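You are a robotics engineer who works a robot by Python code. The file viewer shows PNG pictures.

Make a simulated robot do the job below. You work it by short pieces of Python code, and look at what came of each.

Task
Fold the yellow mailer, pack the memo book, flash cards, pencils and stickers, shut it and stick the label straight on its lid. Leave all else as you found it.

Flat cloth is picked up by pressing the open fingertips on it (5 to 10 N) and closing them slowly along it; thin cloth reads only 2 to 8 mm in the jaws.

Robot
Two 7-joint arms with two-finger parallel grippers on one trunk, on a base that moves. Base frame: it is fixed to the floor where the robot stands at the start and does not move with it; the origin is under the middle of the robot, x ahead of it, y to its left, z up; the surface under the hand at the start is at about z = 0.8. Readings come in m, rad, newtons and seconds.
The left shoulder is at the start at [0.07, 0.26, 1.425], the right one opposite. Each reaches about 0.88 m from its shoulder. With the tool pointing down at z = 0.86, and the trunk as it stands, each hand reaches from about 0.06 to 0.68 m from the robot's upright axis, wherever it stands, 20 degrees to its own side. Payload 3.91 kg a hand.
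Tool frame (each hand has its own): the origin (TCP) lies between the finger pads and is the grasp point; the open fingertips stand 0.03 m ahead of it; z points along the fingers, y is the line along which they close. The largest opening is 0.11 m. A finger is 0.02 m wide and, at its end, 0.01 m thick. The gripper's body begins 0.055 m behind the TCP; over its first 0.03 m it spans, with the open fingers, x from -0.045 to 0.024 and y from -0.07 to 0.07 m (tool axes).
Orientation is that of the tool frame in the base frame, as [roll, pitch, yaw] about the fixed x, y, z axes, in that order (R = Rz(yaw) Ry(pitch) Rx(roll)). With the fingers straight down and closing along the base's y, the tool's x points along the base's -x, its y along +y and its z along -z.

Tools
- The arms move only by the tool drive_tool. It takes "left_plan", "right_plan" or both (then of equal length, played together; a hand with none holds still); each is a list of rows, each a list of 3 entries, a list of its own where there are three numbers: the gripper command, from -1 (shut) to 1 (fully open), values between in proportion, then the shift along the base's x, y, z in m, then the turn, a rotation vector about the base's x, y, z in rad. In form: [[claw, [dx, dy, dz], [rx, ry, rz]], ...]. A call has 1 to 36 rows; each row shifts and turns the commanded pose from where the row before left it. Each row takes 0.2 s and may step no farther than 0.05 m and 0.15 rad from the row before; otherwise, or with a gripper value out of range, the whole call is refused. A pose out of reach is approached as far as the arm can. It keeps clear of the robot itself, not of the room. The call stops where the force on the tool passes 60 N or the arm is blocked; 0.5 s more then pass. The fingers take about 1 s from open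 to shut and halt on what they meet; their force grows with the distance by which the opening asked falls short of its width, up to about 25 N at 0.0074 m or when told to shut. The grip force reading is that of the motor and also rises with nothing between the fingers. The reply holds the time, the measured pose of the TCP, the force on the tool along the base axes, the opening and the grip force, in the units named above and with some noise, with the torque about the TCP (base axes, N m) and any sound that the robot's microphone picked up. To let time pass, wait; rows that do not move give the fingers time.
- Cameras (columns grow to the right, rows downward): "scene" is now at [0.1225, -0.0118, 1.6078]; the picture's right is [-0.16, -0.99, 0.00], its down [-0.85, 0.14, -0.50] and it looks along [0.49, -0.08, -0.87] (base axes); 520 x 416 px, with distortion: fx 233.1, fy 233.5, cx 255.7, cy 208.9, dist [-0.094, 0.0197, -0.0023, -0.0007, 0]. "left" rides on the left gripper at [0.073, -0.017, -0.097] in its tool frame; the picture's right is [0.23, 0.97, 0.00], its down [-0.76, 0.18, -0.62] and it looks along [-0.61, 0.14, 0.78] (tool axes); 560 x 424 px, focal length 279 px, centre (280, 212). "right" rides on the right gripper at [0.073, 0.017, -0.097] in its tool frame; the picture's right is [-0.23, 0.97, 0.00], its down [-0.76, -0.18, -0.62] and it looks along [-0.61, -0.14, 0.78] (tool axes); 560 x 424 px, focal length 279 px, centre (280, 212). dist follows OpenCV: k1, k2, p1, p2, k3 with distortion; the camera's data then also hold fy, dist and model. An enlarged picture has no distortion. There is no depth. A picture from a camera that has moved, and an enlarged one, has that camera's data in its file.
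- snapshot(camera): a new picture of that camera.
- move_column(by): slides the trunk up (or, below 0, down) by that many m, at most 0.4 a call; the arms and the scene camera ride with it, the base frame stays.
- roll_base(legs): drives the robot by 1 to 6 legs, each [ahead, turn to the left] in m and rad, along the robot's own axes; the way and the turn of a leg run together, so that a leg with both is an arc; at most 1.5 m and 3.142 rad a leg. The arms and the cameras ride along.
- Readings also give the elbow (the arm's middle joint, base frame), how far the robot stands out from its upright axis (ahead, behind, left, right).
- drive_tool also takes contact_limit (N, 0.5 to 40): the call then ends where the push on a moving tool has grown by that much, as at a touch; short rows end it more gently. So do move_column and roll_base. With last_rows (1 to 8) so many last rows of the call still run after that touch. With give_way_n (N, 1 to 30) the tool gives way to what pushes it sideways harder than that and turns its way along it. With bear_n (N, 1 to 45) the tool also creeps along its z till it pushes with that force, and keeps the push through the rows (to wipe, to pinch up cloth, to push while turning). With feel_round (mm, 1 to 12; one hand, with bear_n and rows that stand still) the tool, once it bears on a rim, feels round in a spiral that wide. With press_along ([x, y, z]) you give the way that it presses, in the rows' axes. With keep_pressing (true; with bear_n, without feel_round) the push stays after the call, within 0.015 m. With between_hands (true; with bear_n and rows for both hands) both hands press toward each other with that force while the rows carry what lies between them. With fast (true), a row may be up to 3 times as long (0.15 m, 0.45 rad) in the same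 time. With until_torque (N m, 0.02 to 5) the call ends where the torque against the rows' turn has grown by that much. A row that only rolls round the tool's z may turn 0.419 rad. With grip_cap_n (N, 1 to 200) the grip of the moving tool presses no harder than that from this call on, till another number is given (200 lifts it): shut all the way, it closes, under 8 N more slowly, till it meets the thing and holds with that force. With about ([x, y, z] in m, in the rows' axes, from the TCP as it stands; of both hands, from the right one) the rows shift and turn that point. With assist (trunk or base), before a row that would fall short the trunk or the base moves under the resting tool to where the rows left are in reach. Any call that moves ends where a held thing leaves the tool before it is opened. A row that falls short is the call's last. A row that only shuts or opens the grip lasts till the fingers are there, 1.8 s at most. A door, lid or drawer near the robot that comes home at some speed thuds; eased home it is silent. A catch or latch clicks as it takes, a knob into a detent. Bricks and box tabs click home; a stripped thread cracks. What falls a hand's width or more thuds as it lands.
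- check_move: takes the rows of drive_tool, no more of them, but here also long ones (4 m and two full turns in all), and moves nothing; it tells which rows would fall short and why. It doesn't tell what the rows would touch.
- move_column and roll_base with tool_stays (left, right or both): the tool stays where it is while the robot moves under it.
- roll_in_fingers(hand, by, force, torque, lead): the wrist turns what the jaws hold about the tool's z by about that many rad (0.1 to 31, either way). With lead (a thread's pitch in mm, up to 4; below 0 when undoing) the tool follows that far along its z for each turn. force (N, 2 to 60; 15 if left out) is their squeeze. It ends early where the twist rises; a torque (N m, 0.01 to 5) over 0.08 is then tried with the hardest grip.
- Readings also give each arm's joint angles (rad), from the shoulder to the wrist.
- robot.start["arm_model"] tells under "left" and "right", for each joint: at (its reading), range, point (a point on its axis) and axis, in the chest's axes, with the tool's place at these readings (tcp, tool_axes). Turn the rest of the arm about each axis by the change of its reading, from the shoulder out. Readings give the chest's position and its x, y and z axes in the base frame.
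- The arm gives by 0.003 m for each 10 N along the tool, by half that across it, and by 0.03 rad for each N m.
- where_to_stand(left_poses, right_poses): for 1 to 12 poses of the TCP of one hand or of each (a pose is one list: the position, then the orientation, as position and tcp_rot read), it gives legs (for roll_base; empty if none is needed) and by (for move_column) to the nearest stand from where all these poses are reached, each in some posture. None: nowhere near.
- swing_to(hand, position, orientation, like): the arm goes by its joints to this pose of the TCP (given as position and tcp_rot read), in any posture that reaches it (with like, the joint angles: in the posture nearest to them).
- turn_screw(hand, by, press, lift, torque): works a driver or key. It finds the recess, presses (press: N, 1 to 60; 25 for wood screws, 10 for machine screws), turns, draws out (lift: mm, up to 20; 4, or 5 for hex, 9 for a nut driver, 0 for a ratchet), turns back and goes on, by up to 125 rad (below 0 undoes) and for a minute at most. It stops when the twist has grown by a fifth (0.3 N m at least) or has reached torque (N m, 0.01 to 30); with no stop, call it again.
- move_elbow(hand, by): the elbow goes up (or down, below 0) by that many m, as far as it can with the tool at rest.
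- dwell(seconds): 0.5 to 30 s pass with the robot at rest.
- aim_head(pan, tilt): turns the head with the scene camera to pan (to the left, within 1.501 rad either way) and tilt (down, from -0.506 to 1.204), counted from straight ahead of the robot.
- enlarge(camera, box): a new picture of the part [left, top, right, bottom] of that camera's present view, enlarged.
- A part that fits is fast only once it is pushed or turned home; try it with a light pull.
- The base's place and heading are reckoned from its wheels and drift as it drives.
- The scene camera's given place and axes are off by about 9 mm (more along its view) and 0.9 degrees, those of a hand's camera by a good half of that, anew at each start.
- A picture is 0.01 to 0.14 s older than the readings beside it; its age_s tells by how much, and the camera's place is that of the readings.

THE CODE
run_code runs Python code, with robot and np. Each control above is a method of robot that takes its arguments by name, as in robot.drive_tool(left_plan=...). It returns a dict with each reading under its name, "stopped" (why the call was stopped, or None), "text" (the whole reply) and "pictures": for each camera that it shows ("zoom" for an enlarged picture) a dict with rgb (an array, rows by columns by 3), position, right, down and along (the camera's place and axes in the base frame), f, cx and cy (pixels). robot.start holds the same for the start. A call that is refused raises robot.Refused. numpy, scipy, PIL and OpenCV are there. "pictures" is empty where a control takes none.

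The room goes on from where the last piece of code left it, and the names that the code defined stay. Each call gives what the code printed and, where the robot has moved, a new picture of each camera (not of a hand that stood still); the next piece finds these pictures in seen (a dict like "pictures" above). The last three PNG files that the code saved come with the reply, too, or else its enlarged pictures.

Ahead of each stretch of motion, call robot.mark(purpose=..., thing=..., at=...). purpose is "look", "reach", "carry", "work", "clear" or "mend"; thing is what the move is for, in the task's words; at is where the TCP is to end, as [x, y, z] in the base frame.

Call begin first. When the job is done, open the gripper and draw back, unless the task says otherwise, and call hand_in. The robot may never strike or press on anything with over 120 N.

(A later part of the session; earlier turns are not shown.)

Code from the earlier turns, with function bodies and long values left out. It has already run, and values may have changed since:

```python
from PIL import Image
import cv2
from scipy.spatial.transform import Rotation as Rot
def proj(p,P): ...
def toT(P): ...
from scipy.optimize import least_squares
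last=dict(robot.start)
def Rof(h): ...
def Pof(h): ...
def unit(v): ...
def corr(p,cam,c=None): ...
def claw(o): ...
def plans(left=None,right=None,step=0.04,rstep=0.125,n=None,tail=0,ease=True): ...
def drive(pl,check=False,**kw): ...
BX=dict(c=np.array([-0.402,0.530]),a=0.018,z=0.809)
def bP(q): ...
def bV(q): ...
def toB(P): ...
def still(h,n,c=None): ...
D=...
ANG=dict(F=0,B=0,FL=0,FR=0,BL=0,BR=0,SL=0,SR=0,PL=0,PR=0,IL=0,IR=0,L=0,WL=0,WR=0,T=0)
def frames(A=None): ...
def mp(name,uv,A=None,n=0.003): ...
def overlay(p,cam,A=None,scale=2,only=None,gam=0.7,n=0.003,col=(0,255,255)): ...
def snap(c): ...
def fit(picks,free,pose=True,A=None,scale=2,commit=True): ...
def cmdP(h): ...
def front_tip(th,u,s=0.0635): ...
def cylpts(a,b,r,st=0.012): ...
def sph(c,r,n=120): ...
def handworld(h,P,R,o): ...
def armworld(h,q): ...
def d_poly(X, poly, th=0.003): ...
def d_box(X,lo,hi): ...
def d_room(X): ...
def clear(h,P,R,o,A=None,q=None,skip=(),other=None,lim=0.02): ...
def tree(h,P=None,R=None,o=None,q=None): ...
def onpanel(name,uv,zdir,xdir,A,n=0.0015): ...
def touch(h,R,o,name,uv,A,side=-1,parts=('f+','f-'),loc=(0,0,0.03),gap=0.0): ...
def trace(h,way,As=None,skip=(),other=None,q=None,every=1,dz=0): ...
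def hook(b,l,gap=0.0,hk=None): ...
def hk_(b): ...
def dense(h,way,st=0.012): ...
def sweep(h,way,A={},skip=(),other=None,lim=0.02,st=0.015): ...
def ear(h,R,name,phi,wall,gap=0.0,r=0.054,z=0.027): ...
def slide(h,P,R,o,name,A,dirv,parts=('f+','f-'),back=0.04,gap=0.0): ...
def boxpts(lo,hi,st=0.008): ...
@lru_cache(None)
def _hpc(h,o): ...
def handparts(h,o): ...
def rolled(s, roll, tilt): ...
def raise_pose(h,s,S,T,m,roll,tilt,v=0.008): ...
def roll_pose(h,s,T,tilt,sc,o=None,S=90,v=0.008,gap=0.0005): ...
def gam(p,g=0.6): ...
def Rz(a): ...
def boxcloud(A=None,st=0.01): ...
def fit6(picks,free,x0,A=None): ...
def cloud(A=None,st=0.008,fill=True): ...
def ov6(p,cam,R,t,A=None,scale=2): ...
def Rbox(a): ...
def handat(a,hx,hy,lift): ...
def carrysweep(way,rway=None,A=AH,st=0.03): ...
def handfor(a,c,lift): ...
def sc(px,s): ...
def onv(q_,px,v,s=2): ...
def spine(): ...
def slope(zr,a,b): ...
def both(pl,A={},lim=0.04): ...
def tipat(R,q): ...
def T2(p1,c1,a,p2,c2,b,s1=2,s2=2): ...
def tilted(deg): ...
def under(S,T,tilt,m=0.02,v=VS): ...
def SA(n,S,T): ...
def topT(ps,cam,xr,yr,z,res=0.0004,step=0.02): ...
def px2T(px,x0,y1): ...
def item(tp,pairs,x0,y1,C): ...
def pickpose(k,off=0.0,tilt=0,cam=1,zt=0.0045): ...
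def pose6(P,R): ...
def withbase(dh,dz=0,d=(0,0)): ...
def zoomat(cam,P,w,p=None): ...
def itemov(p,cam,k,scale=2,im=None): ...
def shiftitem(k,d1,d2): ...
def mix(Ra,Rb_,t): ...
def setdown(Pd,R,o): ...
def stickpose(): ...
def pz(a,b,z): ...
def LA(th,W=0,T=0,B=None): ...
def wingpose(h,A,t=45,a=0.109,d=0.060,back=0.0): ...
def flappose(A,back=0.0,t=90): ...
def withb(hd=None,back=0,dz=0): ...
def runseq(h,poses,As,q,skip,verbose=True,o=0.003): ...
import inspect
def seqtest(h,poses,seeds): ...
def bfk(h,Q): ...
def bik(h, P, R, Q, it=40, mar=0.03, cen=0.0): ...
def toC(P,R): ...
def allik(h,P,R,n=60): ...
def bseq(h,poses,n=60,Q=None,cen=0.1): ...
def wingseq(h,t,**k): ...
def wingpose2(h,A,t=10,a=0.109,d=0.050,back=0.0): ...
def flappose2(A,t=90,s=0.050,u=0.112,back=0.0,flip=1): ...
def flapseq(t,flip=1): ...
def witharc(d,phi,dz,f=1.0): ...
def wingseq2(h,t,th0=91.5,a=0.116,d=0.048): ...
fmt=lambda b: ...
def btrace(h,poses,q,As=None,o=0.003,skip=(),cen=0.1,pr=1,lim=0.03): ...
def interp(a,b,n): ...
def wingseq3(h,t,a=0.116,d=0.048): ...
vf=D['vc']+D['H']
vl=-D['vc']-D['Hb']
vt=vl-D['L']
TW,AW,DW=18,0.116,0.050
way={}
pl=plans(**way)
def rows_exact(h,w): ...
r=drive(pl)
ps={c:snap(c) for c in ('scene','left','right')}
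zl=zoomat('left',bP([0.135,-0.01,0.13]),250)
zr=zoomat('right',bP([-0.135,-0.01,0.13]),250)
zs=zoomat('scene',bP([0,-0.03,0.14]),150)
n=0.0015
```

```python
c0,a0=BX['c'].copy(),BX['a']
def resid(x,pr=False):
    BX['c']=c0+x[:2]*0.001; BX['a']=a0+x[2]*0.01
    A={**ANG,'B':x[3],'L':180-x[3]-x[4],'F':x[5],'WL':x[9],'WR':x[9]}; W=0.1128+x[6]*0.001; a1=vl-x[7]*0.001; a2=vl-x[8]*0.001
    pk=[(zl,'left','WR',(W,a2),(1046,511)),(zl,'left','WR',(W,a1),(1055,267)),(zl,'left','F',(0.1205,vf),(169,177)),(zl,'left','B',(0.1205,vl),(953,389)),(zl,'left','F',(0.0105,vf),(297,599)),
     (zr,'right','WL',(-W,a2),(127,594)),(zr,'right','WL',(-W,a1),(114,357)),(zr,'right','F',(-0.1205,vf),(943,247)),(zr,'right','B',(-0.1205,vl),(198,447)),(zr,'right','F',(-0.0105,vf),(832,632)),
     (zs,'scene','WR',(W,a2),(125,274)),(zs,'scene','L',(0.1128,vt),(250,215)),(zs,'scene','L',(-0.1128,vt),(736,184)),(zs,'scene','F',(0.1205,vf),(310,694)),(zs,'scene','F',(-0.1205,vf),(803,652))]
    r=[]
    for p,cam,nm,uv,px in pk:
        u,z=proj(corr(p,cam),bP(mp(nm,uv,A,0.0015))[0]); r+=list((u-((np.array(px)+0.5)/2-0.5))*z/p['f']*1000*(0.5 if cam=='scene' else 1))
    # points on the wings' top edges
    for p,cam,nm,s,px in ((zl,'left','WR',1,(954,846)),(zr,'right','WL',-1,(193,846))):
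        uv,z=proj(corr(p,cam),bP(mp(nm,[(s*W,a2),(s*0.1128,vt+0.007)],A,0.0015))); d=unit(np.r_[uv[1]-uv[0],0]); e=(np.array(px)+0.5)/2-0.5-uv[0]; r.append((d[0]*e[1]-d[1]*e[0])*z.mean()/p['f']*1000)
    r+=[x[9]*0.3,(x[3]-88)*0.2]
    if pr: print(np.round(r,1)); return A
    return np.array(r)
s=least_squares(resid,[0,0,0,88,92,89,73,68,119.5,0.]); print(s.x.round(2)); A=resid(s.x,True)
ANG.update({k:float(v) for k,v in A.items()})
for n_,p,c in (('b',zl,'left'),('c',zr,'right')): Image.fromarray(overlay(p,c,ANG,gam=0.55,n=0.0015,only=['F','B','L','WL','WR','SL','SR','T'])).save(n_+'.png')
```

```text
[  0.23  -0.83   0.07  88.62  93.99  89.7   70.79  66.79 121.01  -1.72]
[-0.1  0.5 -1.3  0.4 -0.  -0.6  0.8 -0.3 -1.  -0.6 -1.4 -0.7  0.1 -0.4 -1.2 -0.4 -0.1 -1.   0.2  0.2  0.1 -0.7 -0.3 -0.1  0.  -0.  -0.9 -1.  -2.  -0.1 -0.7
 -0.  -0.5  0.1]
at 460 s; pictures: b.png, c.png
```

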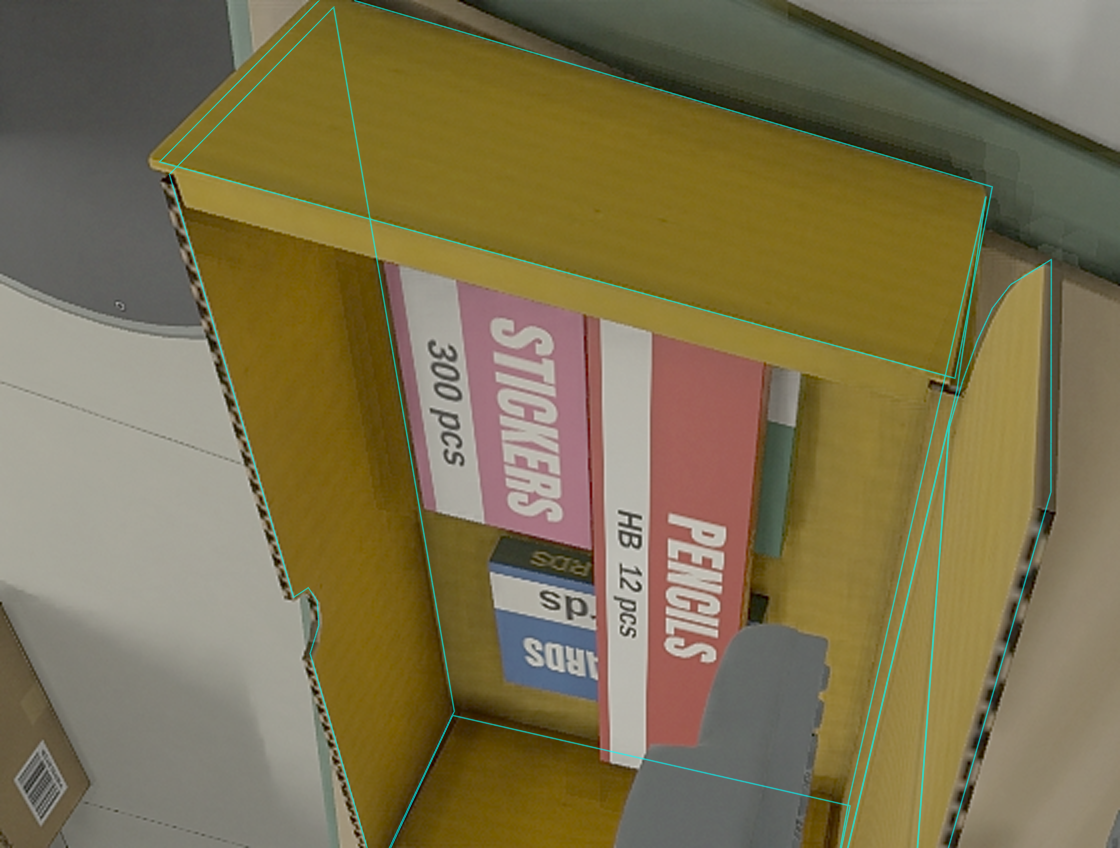

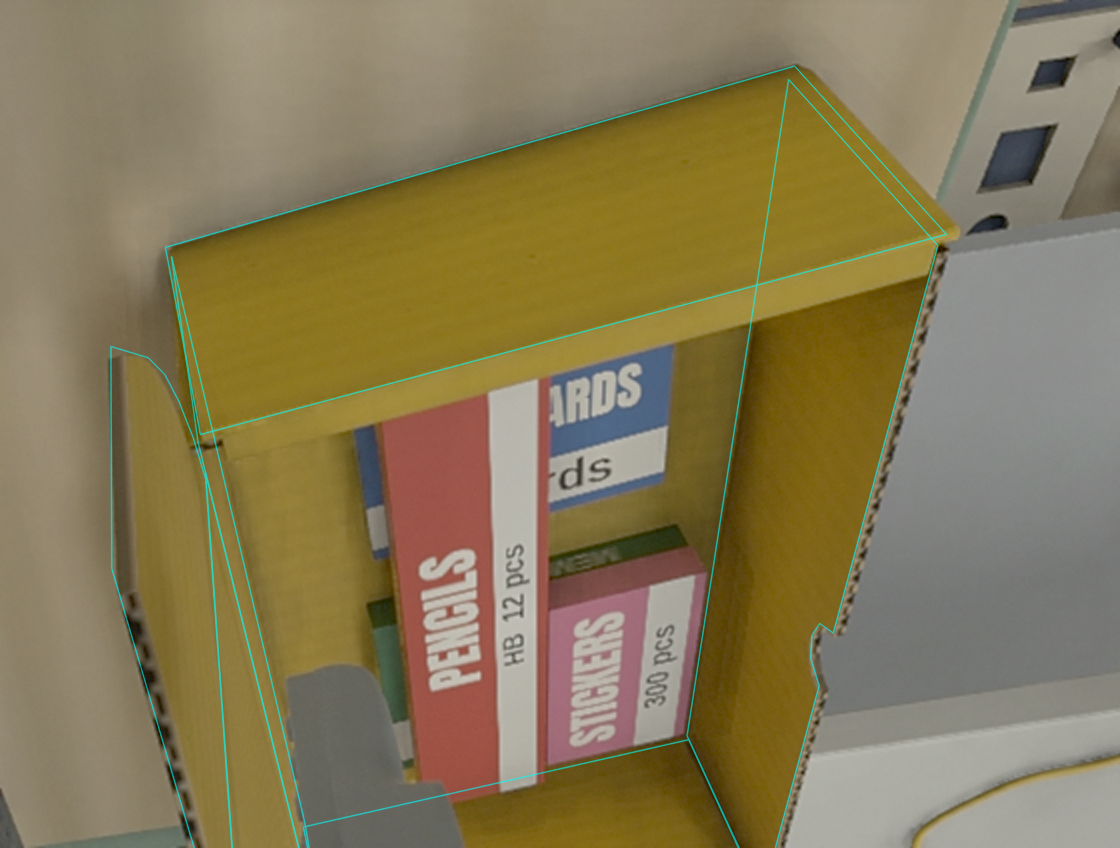

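```python
D['W']=0.071
A0=dict(ANG); way={}
for h in ('left','right'):
    P,R=wingpose2(h,A0,TW,AW,DW); P1,_=wingpose2(h,A0,TW,AW,DW,0.04)
    way[h]=[(P1,R,claw(0.03)),(P,R,claw(0.016),2)]; sweep(h,way[h],ANG,skip=('WL','WR'),lim=0.03)
pl=plans(**way,step=0.025)
for h in way: pl[h+'_plan']+=still(h,1,-1)+still(h,2,-1)
robot.mark(purpose='reach',thing="the mailer's lid wings",at=way['right'][-1][0].tolist())
r=drive(pl,check=True,grip_cap_n=200)
print(r['left_joint angles'],r['right_joint angles'],r['left_ft_torque'],r['right_ft_torque'])
```

```text
left ik 0.000 q [ 1.45  0.23 -2.46  0.49 -0.76  1.    0.6 ] []
right ik 0.000 q [ 1.4  -0.18 -2.12  0.42 -0.97  0.66  0.87] []
t=462.3
  left B[0.1619, -0.0917, 0.1974] F[-0.8, -0.3, 0.4] o=0.0023 gf=25.3
  right B[-0.1614, -0.0896, 0.2002] F[0.2, -0.3, 0.1] o=0.0025 gf=25.7
[1.443, 0.222, -2.445, 0.471, -0.778, 1.0, 0.579] [1.398, -0.192, -2.108, 0.389, -0.993, 0.66, 0.846] [-0.01, 0.0, 0.01] [-0.02, -0.08, -0.04]
at 462 s; pictures: scene, right, left
```

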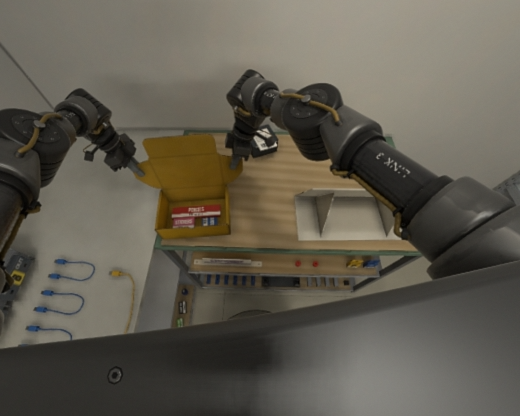

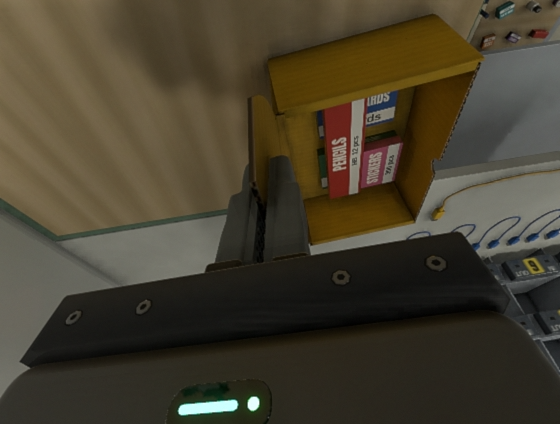

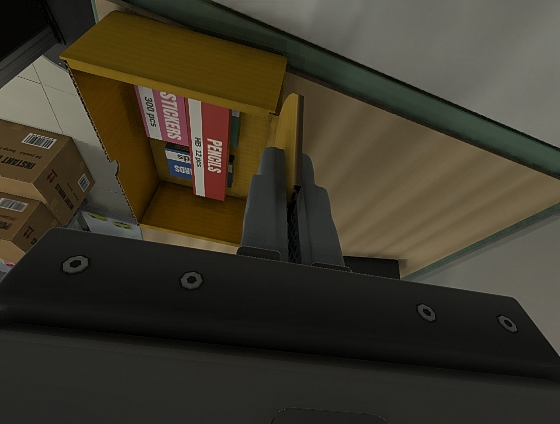

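```python
from scipy.interpolate import PchipInterpolator
def Wm(name,A):
    M=frames(A)[name]; T_=np.eye(4); T_[:3,3]=bP(M[:3,3]); T_[:3,:3]=np.stack([bV(M[:3,k]) for k in range(3)],1); return T_
def Hm(h): T_=np.eye(4); T_[:3,3]=cmdP(h); T_[:3,:3]=Rof(h); return T_
PN={'left':'WR','right':'WL'}
REL={h:np.linalg.inv(Wm(PN[h],ANG))@Hm(h) for h in PN}
def held(h,name,A): T_=Wm(name,A)@REL[h]; return T_[:3,3],T_[:3,:3]
def rowsfrom(poses,c=-1):
    return [[c,(b[0]-a[0]).tolist(),Rot.from_matrix(b[1]@a[1].T).as_rotvec().tolist()] for a,b in zip(poses[:-1],poses[1:])]
PATH=np.array([(94,-1.72),(92,14),(89.5,28),(87,42),(84.5,56),(81.5,69),(78.5,80),(75,90),(70,94.5),(62,95.5),(56,95.5),(50,95.5),(44,95)])
sL=np.r_[0,np.cumsum(np.linalg.norm(np.diff(PATH,axis=0)*[1.3,1],axis=1))]; fP=PchipInterpolator(sL,PATH)
def eased(a,b,n):
    w=np.ones(n); w[0]=w[-1]=0.55; return a+(b-a)*np.r_[0,np.cumsum(w)]/w.sum()
As=[LA(*fP(s),0) for s in eased(0,sL[7],17)]
pl={h+'_plan':rowsfrom([held(h,PN[h],A) for A in As]) for h in PN}
both(pl)
robot.mark(purpose='work',thing="the mailer's lid wings",at=held('right','WL',As[-1])[0].tolist())
r=drive(pl,check=True,contact_limit=22); A1=As[-1]
print(r['left_joint angles'],r['right_joint angles'],r['left_ft_torque'],r['right_ft_torque'],toT(r['right_elbow']))
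for h in PN: print(toB(held(h,PN[h],A1)[0]))
zs=zoomat('scene',bP([0,-0.0,0.12]),150); Image.fromarray(overlay(zs,'scene',A1,gam=0.55,n=0.0015,only=['F','B','L','WL','WR','SL','SR','T'])).save('a.png')
```

```text
hand to hand mm [274, 269, 264, 258, 249, 233, 217, 201, 186, 171, 156, 143, 130, 118, 108, 98, 94]
t=467.4
  left B[0.1146, 0.0027, 0.1815] F[-4.5, 0.1, -0.3] o=0.0023 gf=24.6
  right B[-0.1129, 0.0023, 0.186] F[3.8, -0.3, 1.2] o=0.0025 gf=24.7
[1.183, 0.742, -1.651, 1.775, -0.817, -0.761, 2.239] [1.112, -0.075, -1.482, 1.271, -1.34, -1.031, 2.798] [0.21, 0.41, -0.37] [-0.1, -0.12, 0.27] [-0.078  0.329  1.239]
[ 0.114 -0.002  0.181]
[-0.112 -0.001  0.184]
at 467 s; pictures: scene, right, left, a.png
```

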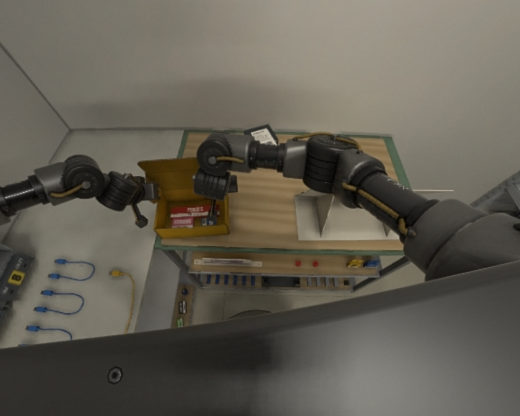

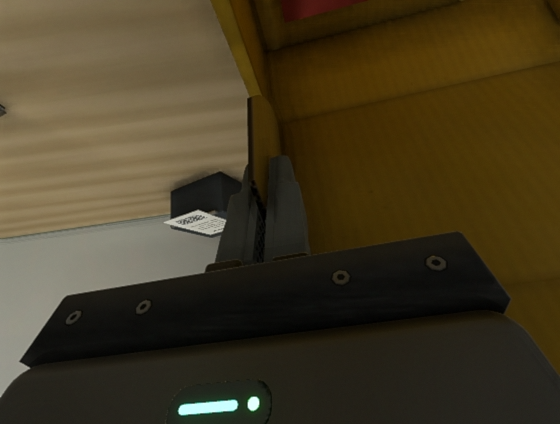

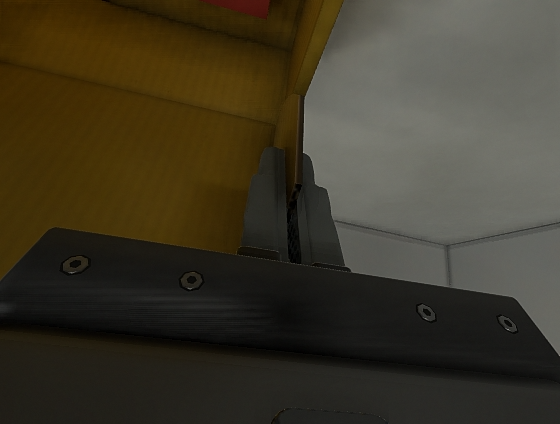

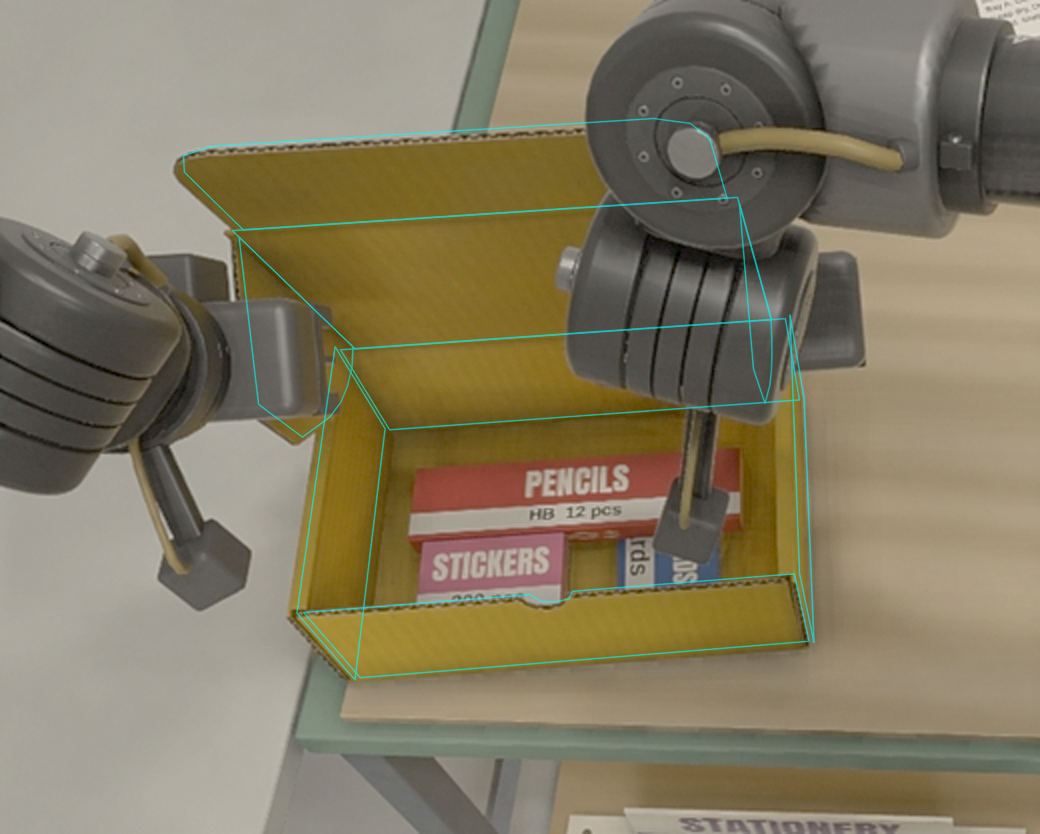

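```python
zl=zoomat('left',bP([0.113,-0.05,0.09]),130); zr=zoomat('right',bP([-0.113,-0.05,0.09]),130)
def gsave(p,name,g=0.5,s=2): Image.fromarray(cv2.resize((255*(p['rgb']/255.)**g).astype('u1'),None,fx=s,fy=s,interpolation=cv2.INTER_CUBIC)).save(name)
gsave(zl,'b.png'); gsave(zr,'c.png')
for h in PN:
    P,R=held(h,PN[h],A1); print(h,(toB(Pof(h))-toB(P)).round(4),np.degrees(toB(bP([0,0,0])+Rot.from_matrix(Rof(h)@R.T).as_rotvec())).round(2))
```

```text
left [0.001 0.004 0.   ] [ 0.15  0.13 -0.8 ]
right [-0.001  0.004  0.002] [0.14 0.18 0.27]
at 467 s; pictures: b.png, c.png
```

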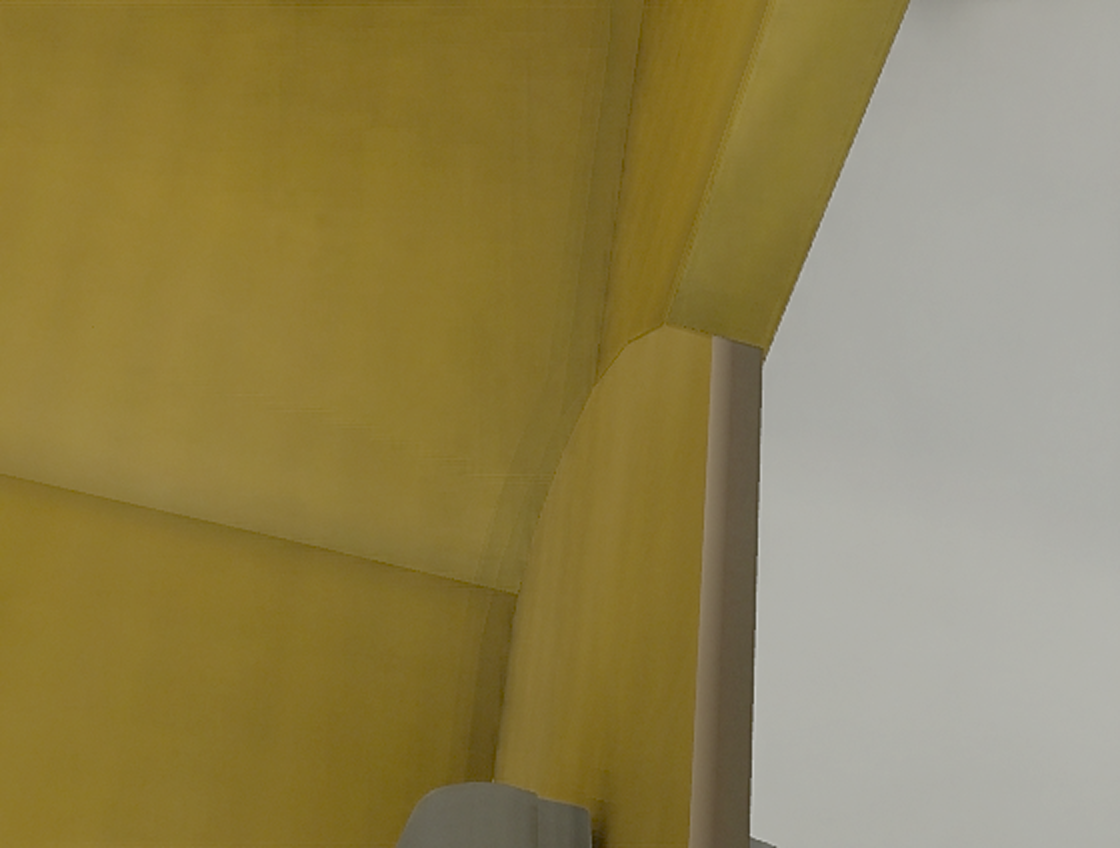

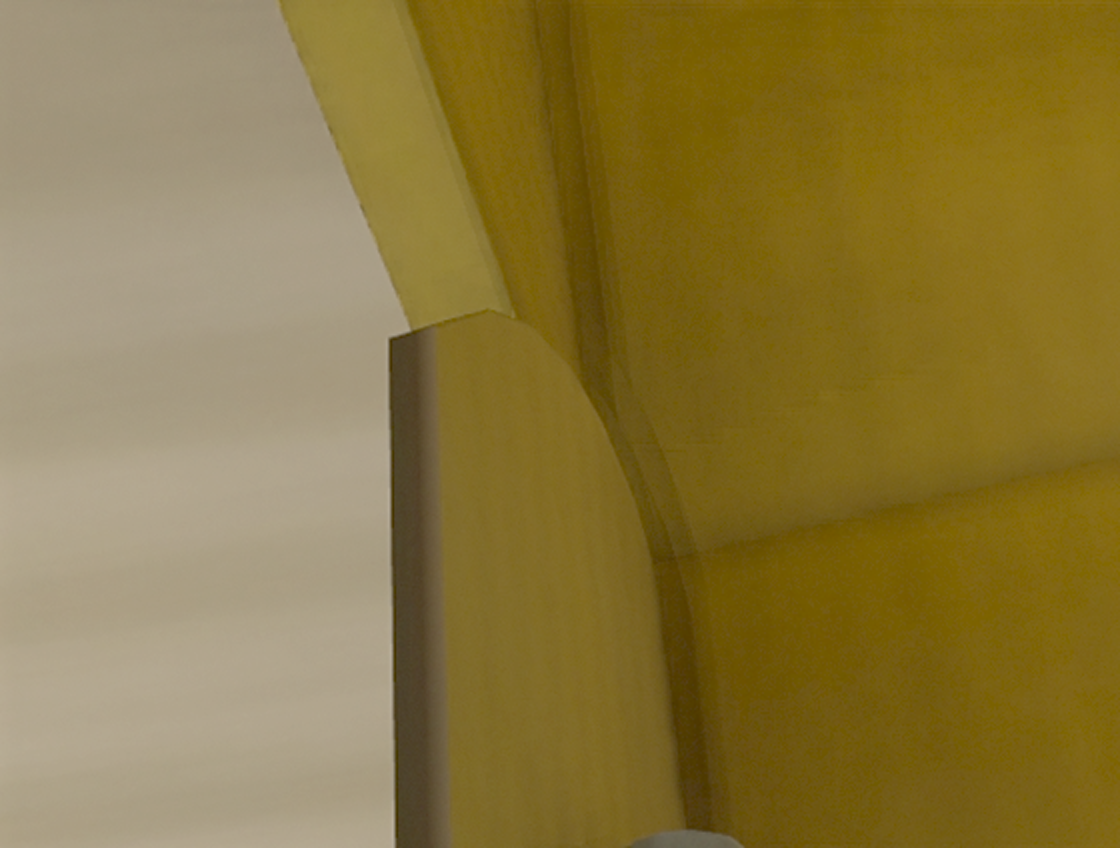

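```python
As=[LA(*fP(s),0) for s in eased(sL[7],sL[-1],13)]
pl={h+'_plan':rowsfrom([held(h,PN[h],A) for A in As]) for h in PN}
both(pl)
for h in PN: btrace(h,[held(h,PN[h],A) for A in As],last[h+'_joint angles'],As,skip=('WL','WR'),pr=6,lim=0.05)
robot.mark(purpose='work',thing="the mailer's lid",at=held('right','WL',As[-1])[0].tolist())
r=drive(pl,check=True,contact_limit=12); A2=As[-1]
print(r['left_joint angles'],r['right_joint angles'],r['left_ft_torque'],r['right_ft_torque'],toT(r['right_elbow']))
for h in PN: print(toB(held(h,PN[h],A2)[0]))
zs=zoomat('scene',bP([0,-0.0,0.12]),150); Image.fromarray(overlay(zs,'scene',A2,gam=0.55,n=0.0015,only=['F','B','L','WL','WR','SL','SR','T'])).save('a.png')
```

```text
hand to hand mm [92, 84, 80, 79, 78, 78, 78, 78, 78, 78, 78, 79, 79]
   0 [ 1.18  0.73 -1.65  1.76 -0.82 -0.77  2.25] 0.000 [-0.75  0.18  1.29] [(23, 'body', 'T'), (29, 'f+', 'L'), (29, 'f-', 'L')]
   6 [ 1.02  0.8  -1.77  1.86 -0.13 -1.03  1.87] 0.000 [-0.77  0.14  1.25] [(21, 'body', 'T'), (28, 'f-', 'L'), (29, 'f+', 'L')]
   12 [ 0.79  0.71 -1.95  1.73  0.94 -0.89  1.13] 0.000 [-0.74  0.11  1.18] [(21, 'body', 'T'), (21, 'f+', 'PR'), (22, 'f+', 'IR'), (22, 'f+', 'SR')]
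   13 [ 0.75  0.71 -1.91  1.71  0.98 -0.85  1.08] 0.000 [-0.74  0.1   1.17] [(18, 'f+', 'PR'), (20, 'f+', 'IR'), (20, 'f+', 'SR'), (21, 'body', 'T')]
   0 [ 1.07 -0.07 -1.41  1.26 -1.34 -1.09  2.73] 0.000 [-0.07  0.32  1.23] [(23, 'body', 'T'), (28, 'f+', 'L'), (28, 'f-', 'L')]
   6 [ 0.88  0.   -1.46  1.43 -0.76 -1.48  2.35] 0.000 [-0.04  0.29  1.17] [(21, 'body', 'T'), (27, 'f+', 'L'), (28, 'f-', 'L')]
   12 [ 1.02 -0.08 -2.04  1.39 -0.28 -1.56  2.43] 0.000 [-0.07  0.3   1.19] [(21, 'body', 'T'), (23, 'f-', 'PL'), (25, 'f-', 'IL'), (25, 'f-', 'SL')]
   13 [ 1.02 -0.09 -2.09  1.37 -0.23 -1.57  2.43] 0.000 [-0.08  0.3   1.2 ] [(21, 'body', 'T'), (21, 'f-', 'PL'), (22, 'f-', 'IL'), (22, 'f-', 'SL')]
t=470.8
  left B[0.111, 0.0387, 0.1294] F[-4.4, -0.2, -0.2] o=0.0026 gf=25.0
  right B[-0.1064, 0.0415, 0.1307] F[7.2, -1.1, 2.8] o=0.0026 gf=25.1
[0.859, 0.681, -2.103, 1.707, 1.049, -0.897, 1.155] [1.025, -0.131, -2.033, 1.333, -0.634, -1.559, 2.766] [0.07, -0.2, -0.34] [-0.22, 0.16, 0.23] [-0.091  0.3    1.201]
[0.11  0.038 0.128]
[-0.108  0.039  0.13 ]
at 471 s; pictures: scene, right, left, a.png
```

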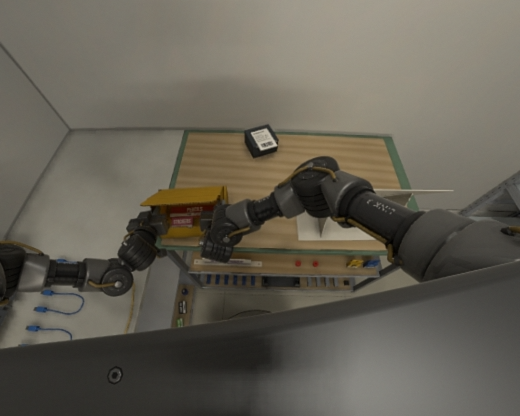

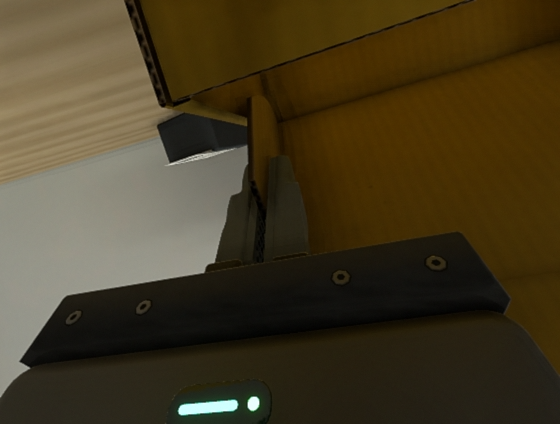

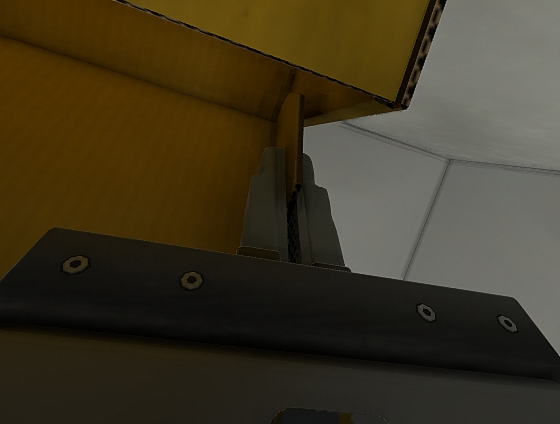

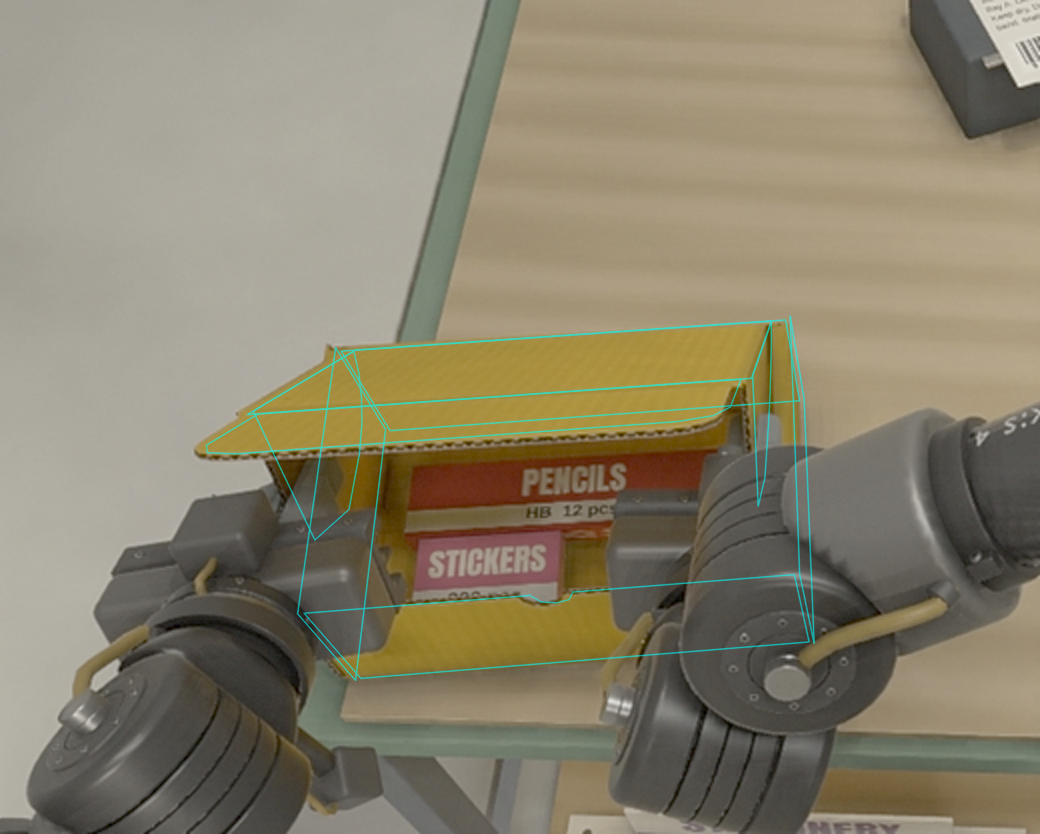

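```python
zl=zoomat('left',bP([0.113,0.02,0.10]),170); zr=zoomat('right',bP([-0.113,0.02,0.10]),170)
gsave(zl,'b.png'); gsave(zr,'c.png')
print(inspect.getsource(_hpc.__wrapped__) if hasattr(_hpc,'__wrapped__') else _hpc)
hp=handparts('left',0.003)
for k,v in hp.items(): print(k,v.min(0).round(4),v.max(0).round(4))
f=hp['f+']
for z in np.arange(0.03,-0.056,-0.005):
    m=np.abs(f[:,2]-z)<0.0026
    if m.any(): print(round(z,3),f[m,1].max().round(4),f[m,0].min().round(4),f[m,0].max().round(4))
```

```text
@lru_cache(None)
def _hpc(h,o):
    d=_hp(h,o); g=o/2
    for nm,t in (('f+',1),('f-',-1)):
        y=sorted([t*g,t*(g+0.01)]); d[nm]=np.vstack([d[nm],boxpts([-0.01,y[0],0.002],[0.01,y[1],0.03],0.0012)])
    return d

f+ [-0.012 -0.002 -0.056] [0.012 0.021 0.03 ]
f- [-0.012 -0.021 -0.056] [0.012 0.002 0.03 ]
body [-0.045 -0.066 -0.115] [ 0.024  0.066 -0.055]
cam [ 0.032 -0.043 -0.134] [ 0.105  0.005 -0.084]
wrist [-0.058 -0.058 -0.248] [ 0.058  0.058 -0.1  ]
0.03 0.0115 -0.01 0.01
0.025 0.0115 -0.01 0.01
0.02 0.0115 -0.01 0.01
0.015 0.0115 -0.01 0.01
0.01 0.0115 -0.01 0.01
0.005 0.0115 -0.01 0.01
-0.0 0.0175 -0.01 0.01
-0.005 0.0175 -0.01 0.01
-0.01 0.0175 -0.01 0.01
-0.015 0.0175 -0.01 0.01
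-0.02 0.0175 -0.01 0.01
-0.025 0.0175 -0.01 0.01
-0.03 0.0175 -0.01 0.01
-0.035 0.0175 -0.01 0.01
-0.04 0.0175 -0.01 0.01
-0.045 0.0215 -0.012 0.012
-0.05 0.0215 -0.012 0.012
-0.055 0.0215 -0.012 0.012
at 471 s; pictures: b.png, c.png
```

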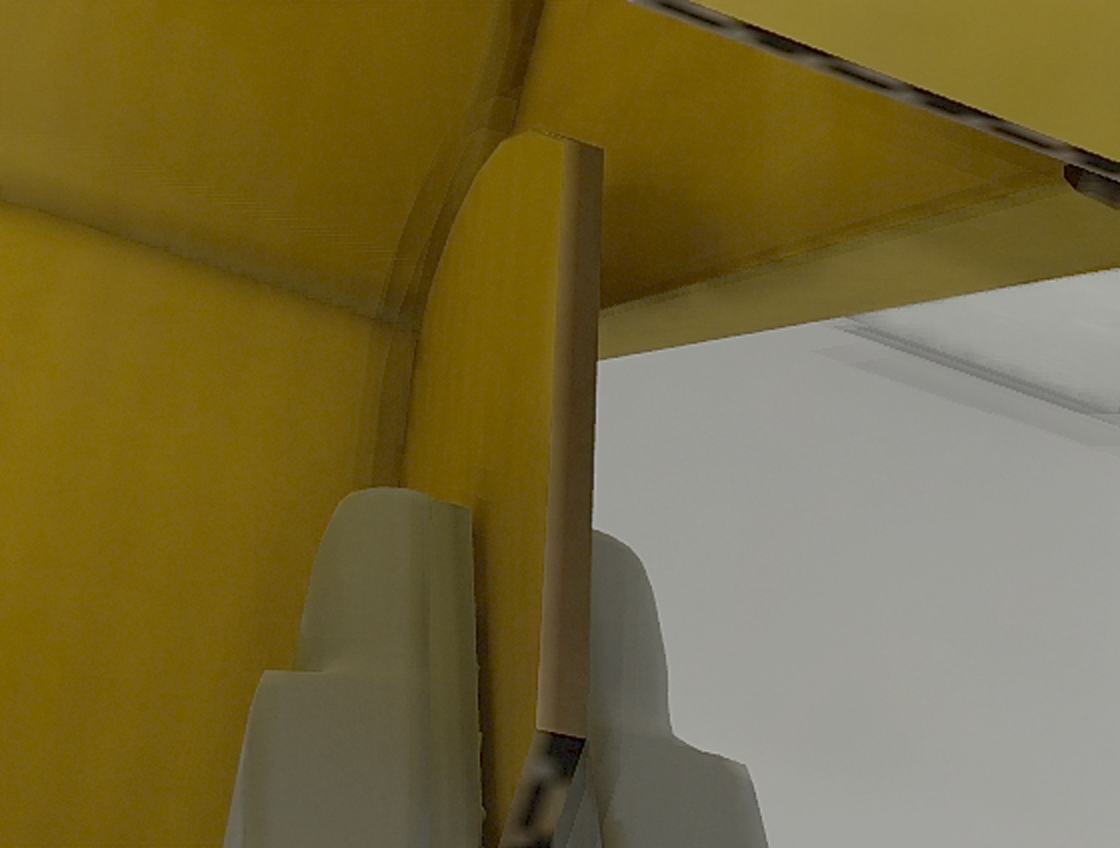

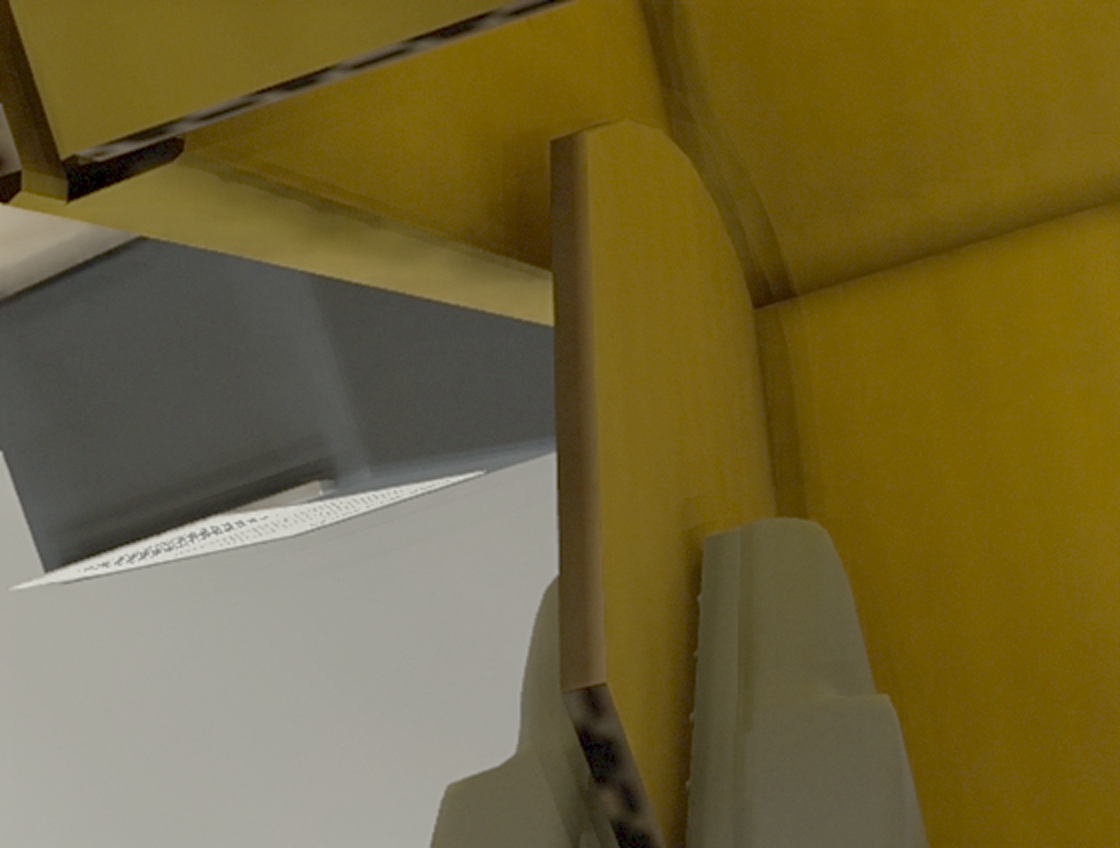

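```python
def shiftB(du,dv): BX['c']=toT(bP([du,dv,0]))[:2].copy()
shiftB(0.0015,0.0015)
ANG.update(LA(44,92,1.0))
Af=dict(ANG)
P0,R0=cmdP('left'),Rof('left')
TF,SF,UF=95,0.048,0.119
Pp,Rp=flappose2(Af,TF,SF,UF,0.042)
w=[(P0,R0,claw(0.016),2),(P0-0.055*R0[:,2]+bV([0.004,0,0]),R0,claw(0.018),2),
   (bP([0.165,0.092,0.172]),mix(R0,Rp,0.3),claw(0.028)),(bP([0.182,0.078,0.208]),mix(R0,Rp,0.72),claw(0.036)),(Pp,Rp,claw(0.036))]
print(toB(w[1][0]),toB(Pp),np.degrees(Rot.from_matrix(Rp@R0.T).magnitude()))
sweep('left',w,Af,skip=(),other=tree('right'),lim=0.03)
sweep('left',w,Af,skip=('WR',),other=tree('right'),lim=0.03)
As=[LA(44+(26-44)*(T/103)**2,90,T) for T in np.linspace(0,103,8)]
full=w+[(*flappose2(A,TF,SF,UF),-1) for A in As]
print(robot.check_move(left_plan=rows_exact('left',full))['text'])
poses=[]; prev=(P0,R0)
for x in w[1:]: poses+=interp(prev,x[:2],3); prev=x[:2]
q=btrace('left',poses,last['left_joint angles'],pr=3)
q=btrace('left',[flappose2(A,TF,SF,UF) for A in As],q,As,skip=('T',),pr=1)
```

```text
[0.113 0.087 0.154] [0.161 0.065 0.221] 116.44293359483991
left ik 0.000 q [ 0.73  0.6  -1.35  0.57  0.91  1.85  0.95] [(5, 'f+', 'WR', 'seg0'), (5, 'f-', 'WR', 'seg1')]
left ik 0.000 q [ 0.73  0.6  -1.35  0.57  0.91  1.85  0.95] []
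every row is in reach
   0 [ 0.79  0.72 -2.02  1.77  1.1  -0.87  1.03] 0.000 [-0.74  0.1   1.18] []
   3 [ 0.61  0.88 -1.83  1.87  1.05 -0.56  0.84] 0.000 [-0.78  0.04  1.18] []
   6 [ 0.63  1.01 -1.8   1.53  0.9   0.34  0.91] 0.000 [-0.81  0.02  1.22] []
   9 [ 0.67  0.83 -1.57  0.95  0.89  1.29  0.93] 0.000 [-0.77  0.07  1.19] []
   11 [ 0.78  0.68 -1.5   0.7   0.71  1.72  0.71] 0.000 [-0.73  0.12  1.18] []
   0 [ 0.83  0.69 -1.68  0.86  0.81  1.53  0.76] 0.000 [-0.73  0.13  1.19] []
   1 [ 0.81  0.68 -1.69  0.82  0.89  1.55  0.55] 0.000 [-0.73  0.13  1.18] []
   2 [ 0.78  0.65 -1.69  0.76  0.94  1.57  0.3 ] 0.000 [-0.72  0.12  1.18] []
   3 [ 0.76  0.62 -1.68  0.69  0.95  1.61  0.01] 0.000 [-0.71  0.12  1.16] []
   4 [ 0.73  0.57 -1.66  0.6   0.92  1.64 -0.33] 0.000 [-0.7   0.13  1.15] []
   5 [ 0.71  0.53 -1.64  0.5   0.84  1.67 -0.74] 0.000 [-0.68  0.13  1.14] [(16, 'f-', 'WR')]
   6 [ 0.71  0.49 -1.65  0.42  0.66  1.68 -1.24] 0.000 [-0.67  0.14  1.14] [(6, 'f-', 'WR'), (18, 'f-', 'PR')]
   7 [ 0.74  0.46 -1.67  0.35  0.32  1.67 -1.9 ] 0.000 [-0.66  0.15  1.14] [(0, 'f-', 'WR'), (4, 'f-', 'PR'), (6, 'f-', 'IR'), (6, 'f-', 'SR')]
at 471 s; pictures: scene
```

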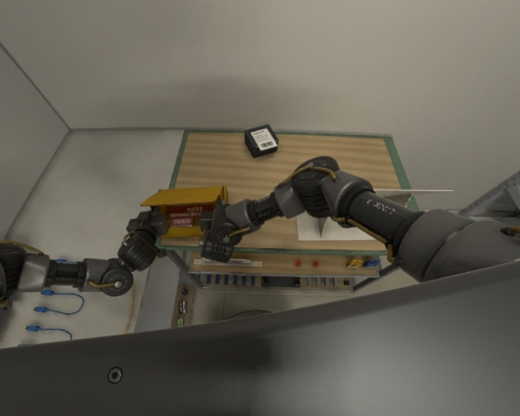

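```python
pl=plans(left=w,step=0.035,rstep=0.135)
print(len(pl['left_plan']))
robot.mark(purpose='reach',thing="the mailer's front flap",at=Pp.tolist())
r=drive(pl,check=True)
print(r['left_joint angles'],r['right_ft_torque'])
pL=snap('left'); Image.fromarray(overlay(pL,'left',Af,gam=0.55,n=0.0015,only=['F','B','L','WL','WR','SL','SR','T'])).save('b.png')
zs=zoomat('scene',bP([0,-0.0,0.12]),150); Image.fromarray(overlay(zs,'scene',Af,gam=0.55,n=0.0015,only=['F','B','L','WL','WR','SL','SR','T'])).save('a.png')
```

```text
21
t=476.4
  left B[0.1589, 0.0669, 0.2213] F[0.3, -0.3, 1.0] o=0.0358 gf=0.2
  right B[-0.1083, 0.0404, 0.1302] F[-1.1, -1.1, 2.7] o=0.0022 gf=24.6
[0.735, 0.627, -1.403, 0.623, 0.878, 1.792, 0.899] [-0.09, -0.04, 0.01]
at 476 s; pictures: scene, left, b.png, a.png
```

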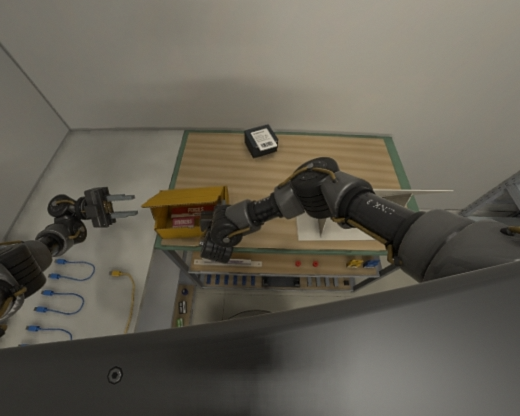

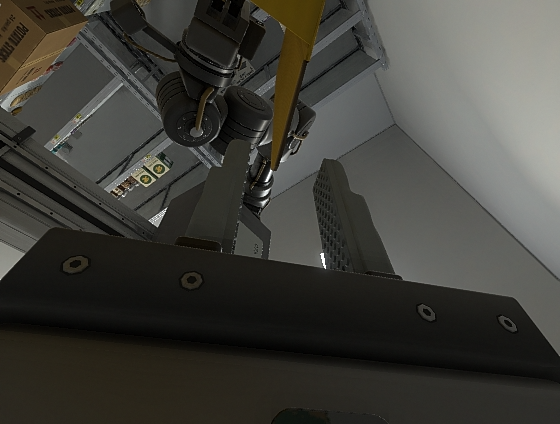

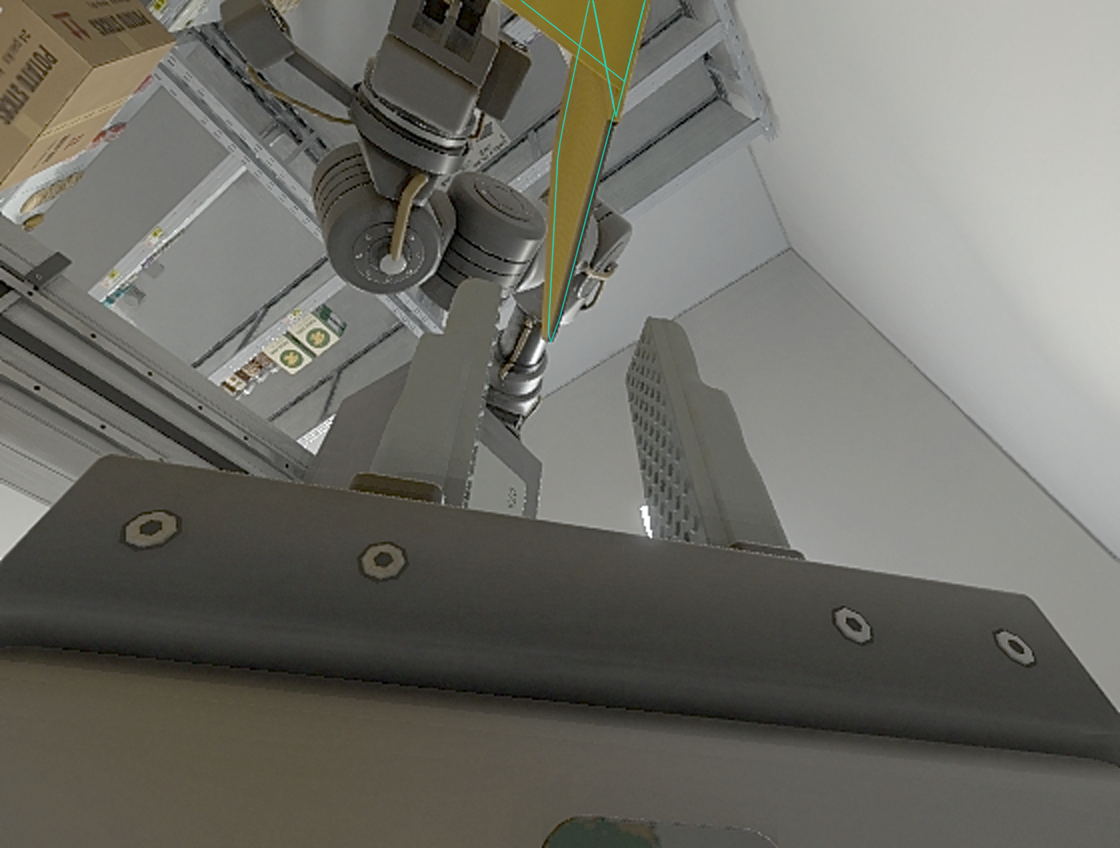

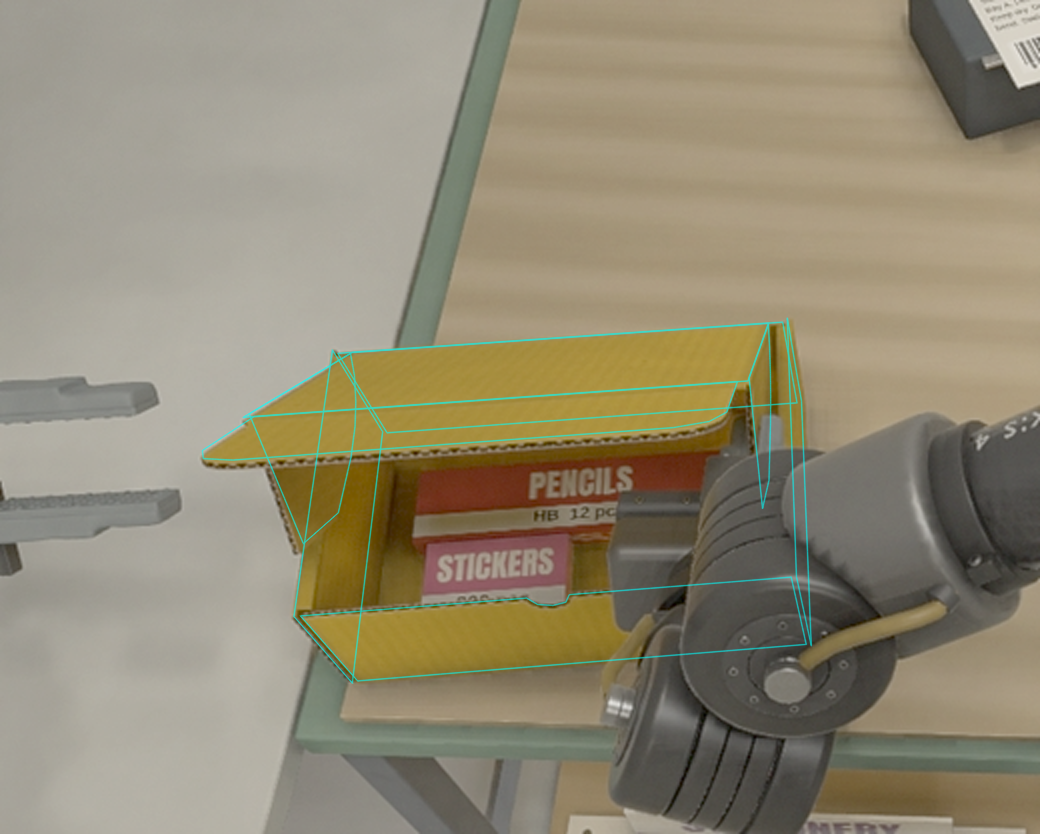

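```python
zl=zoomat('left',bP(mp('T',(0.108,vt-0.025),Af,0.0015)[0]),260)
Image.fromarray(overlay(zl,'left',Af,gam=0.55,n=0.0015,only=['L','WR','T'])).save('b.png')
zs=zoomat('scene',bP([0.06,0.03,0.15]),90); Image.fromarray(overlay(zs,'scene',Af,gam=0.55,n=0.0015,only=['F','L','WR','T'])).save('a.png')
```

```text
at 476 s; pictures: b.png, a.png
```

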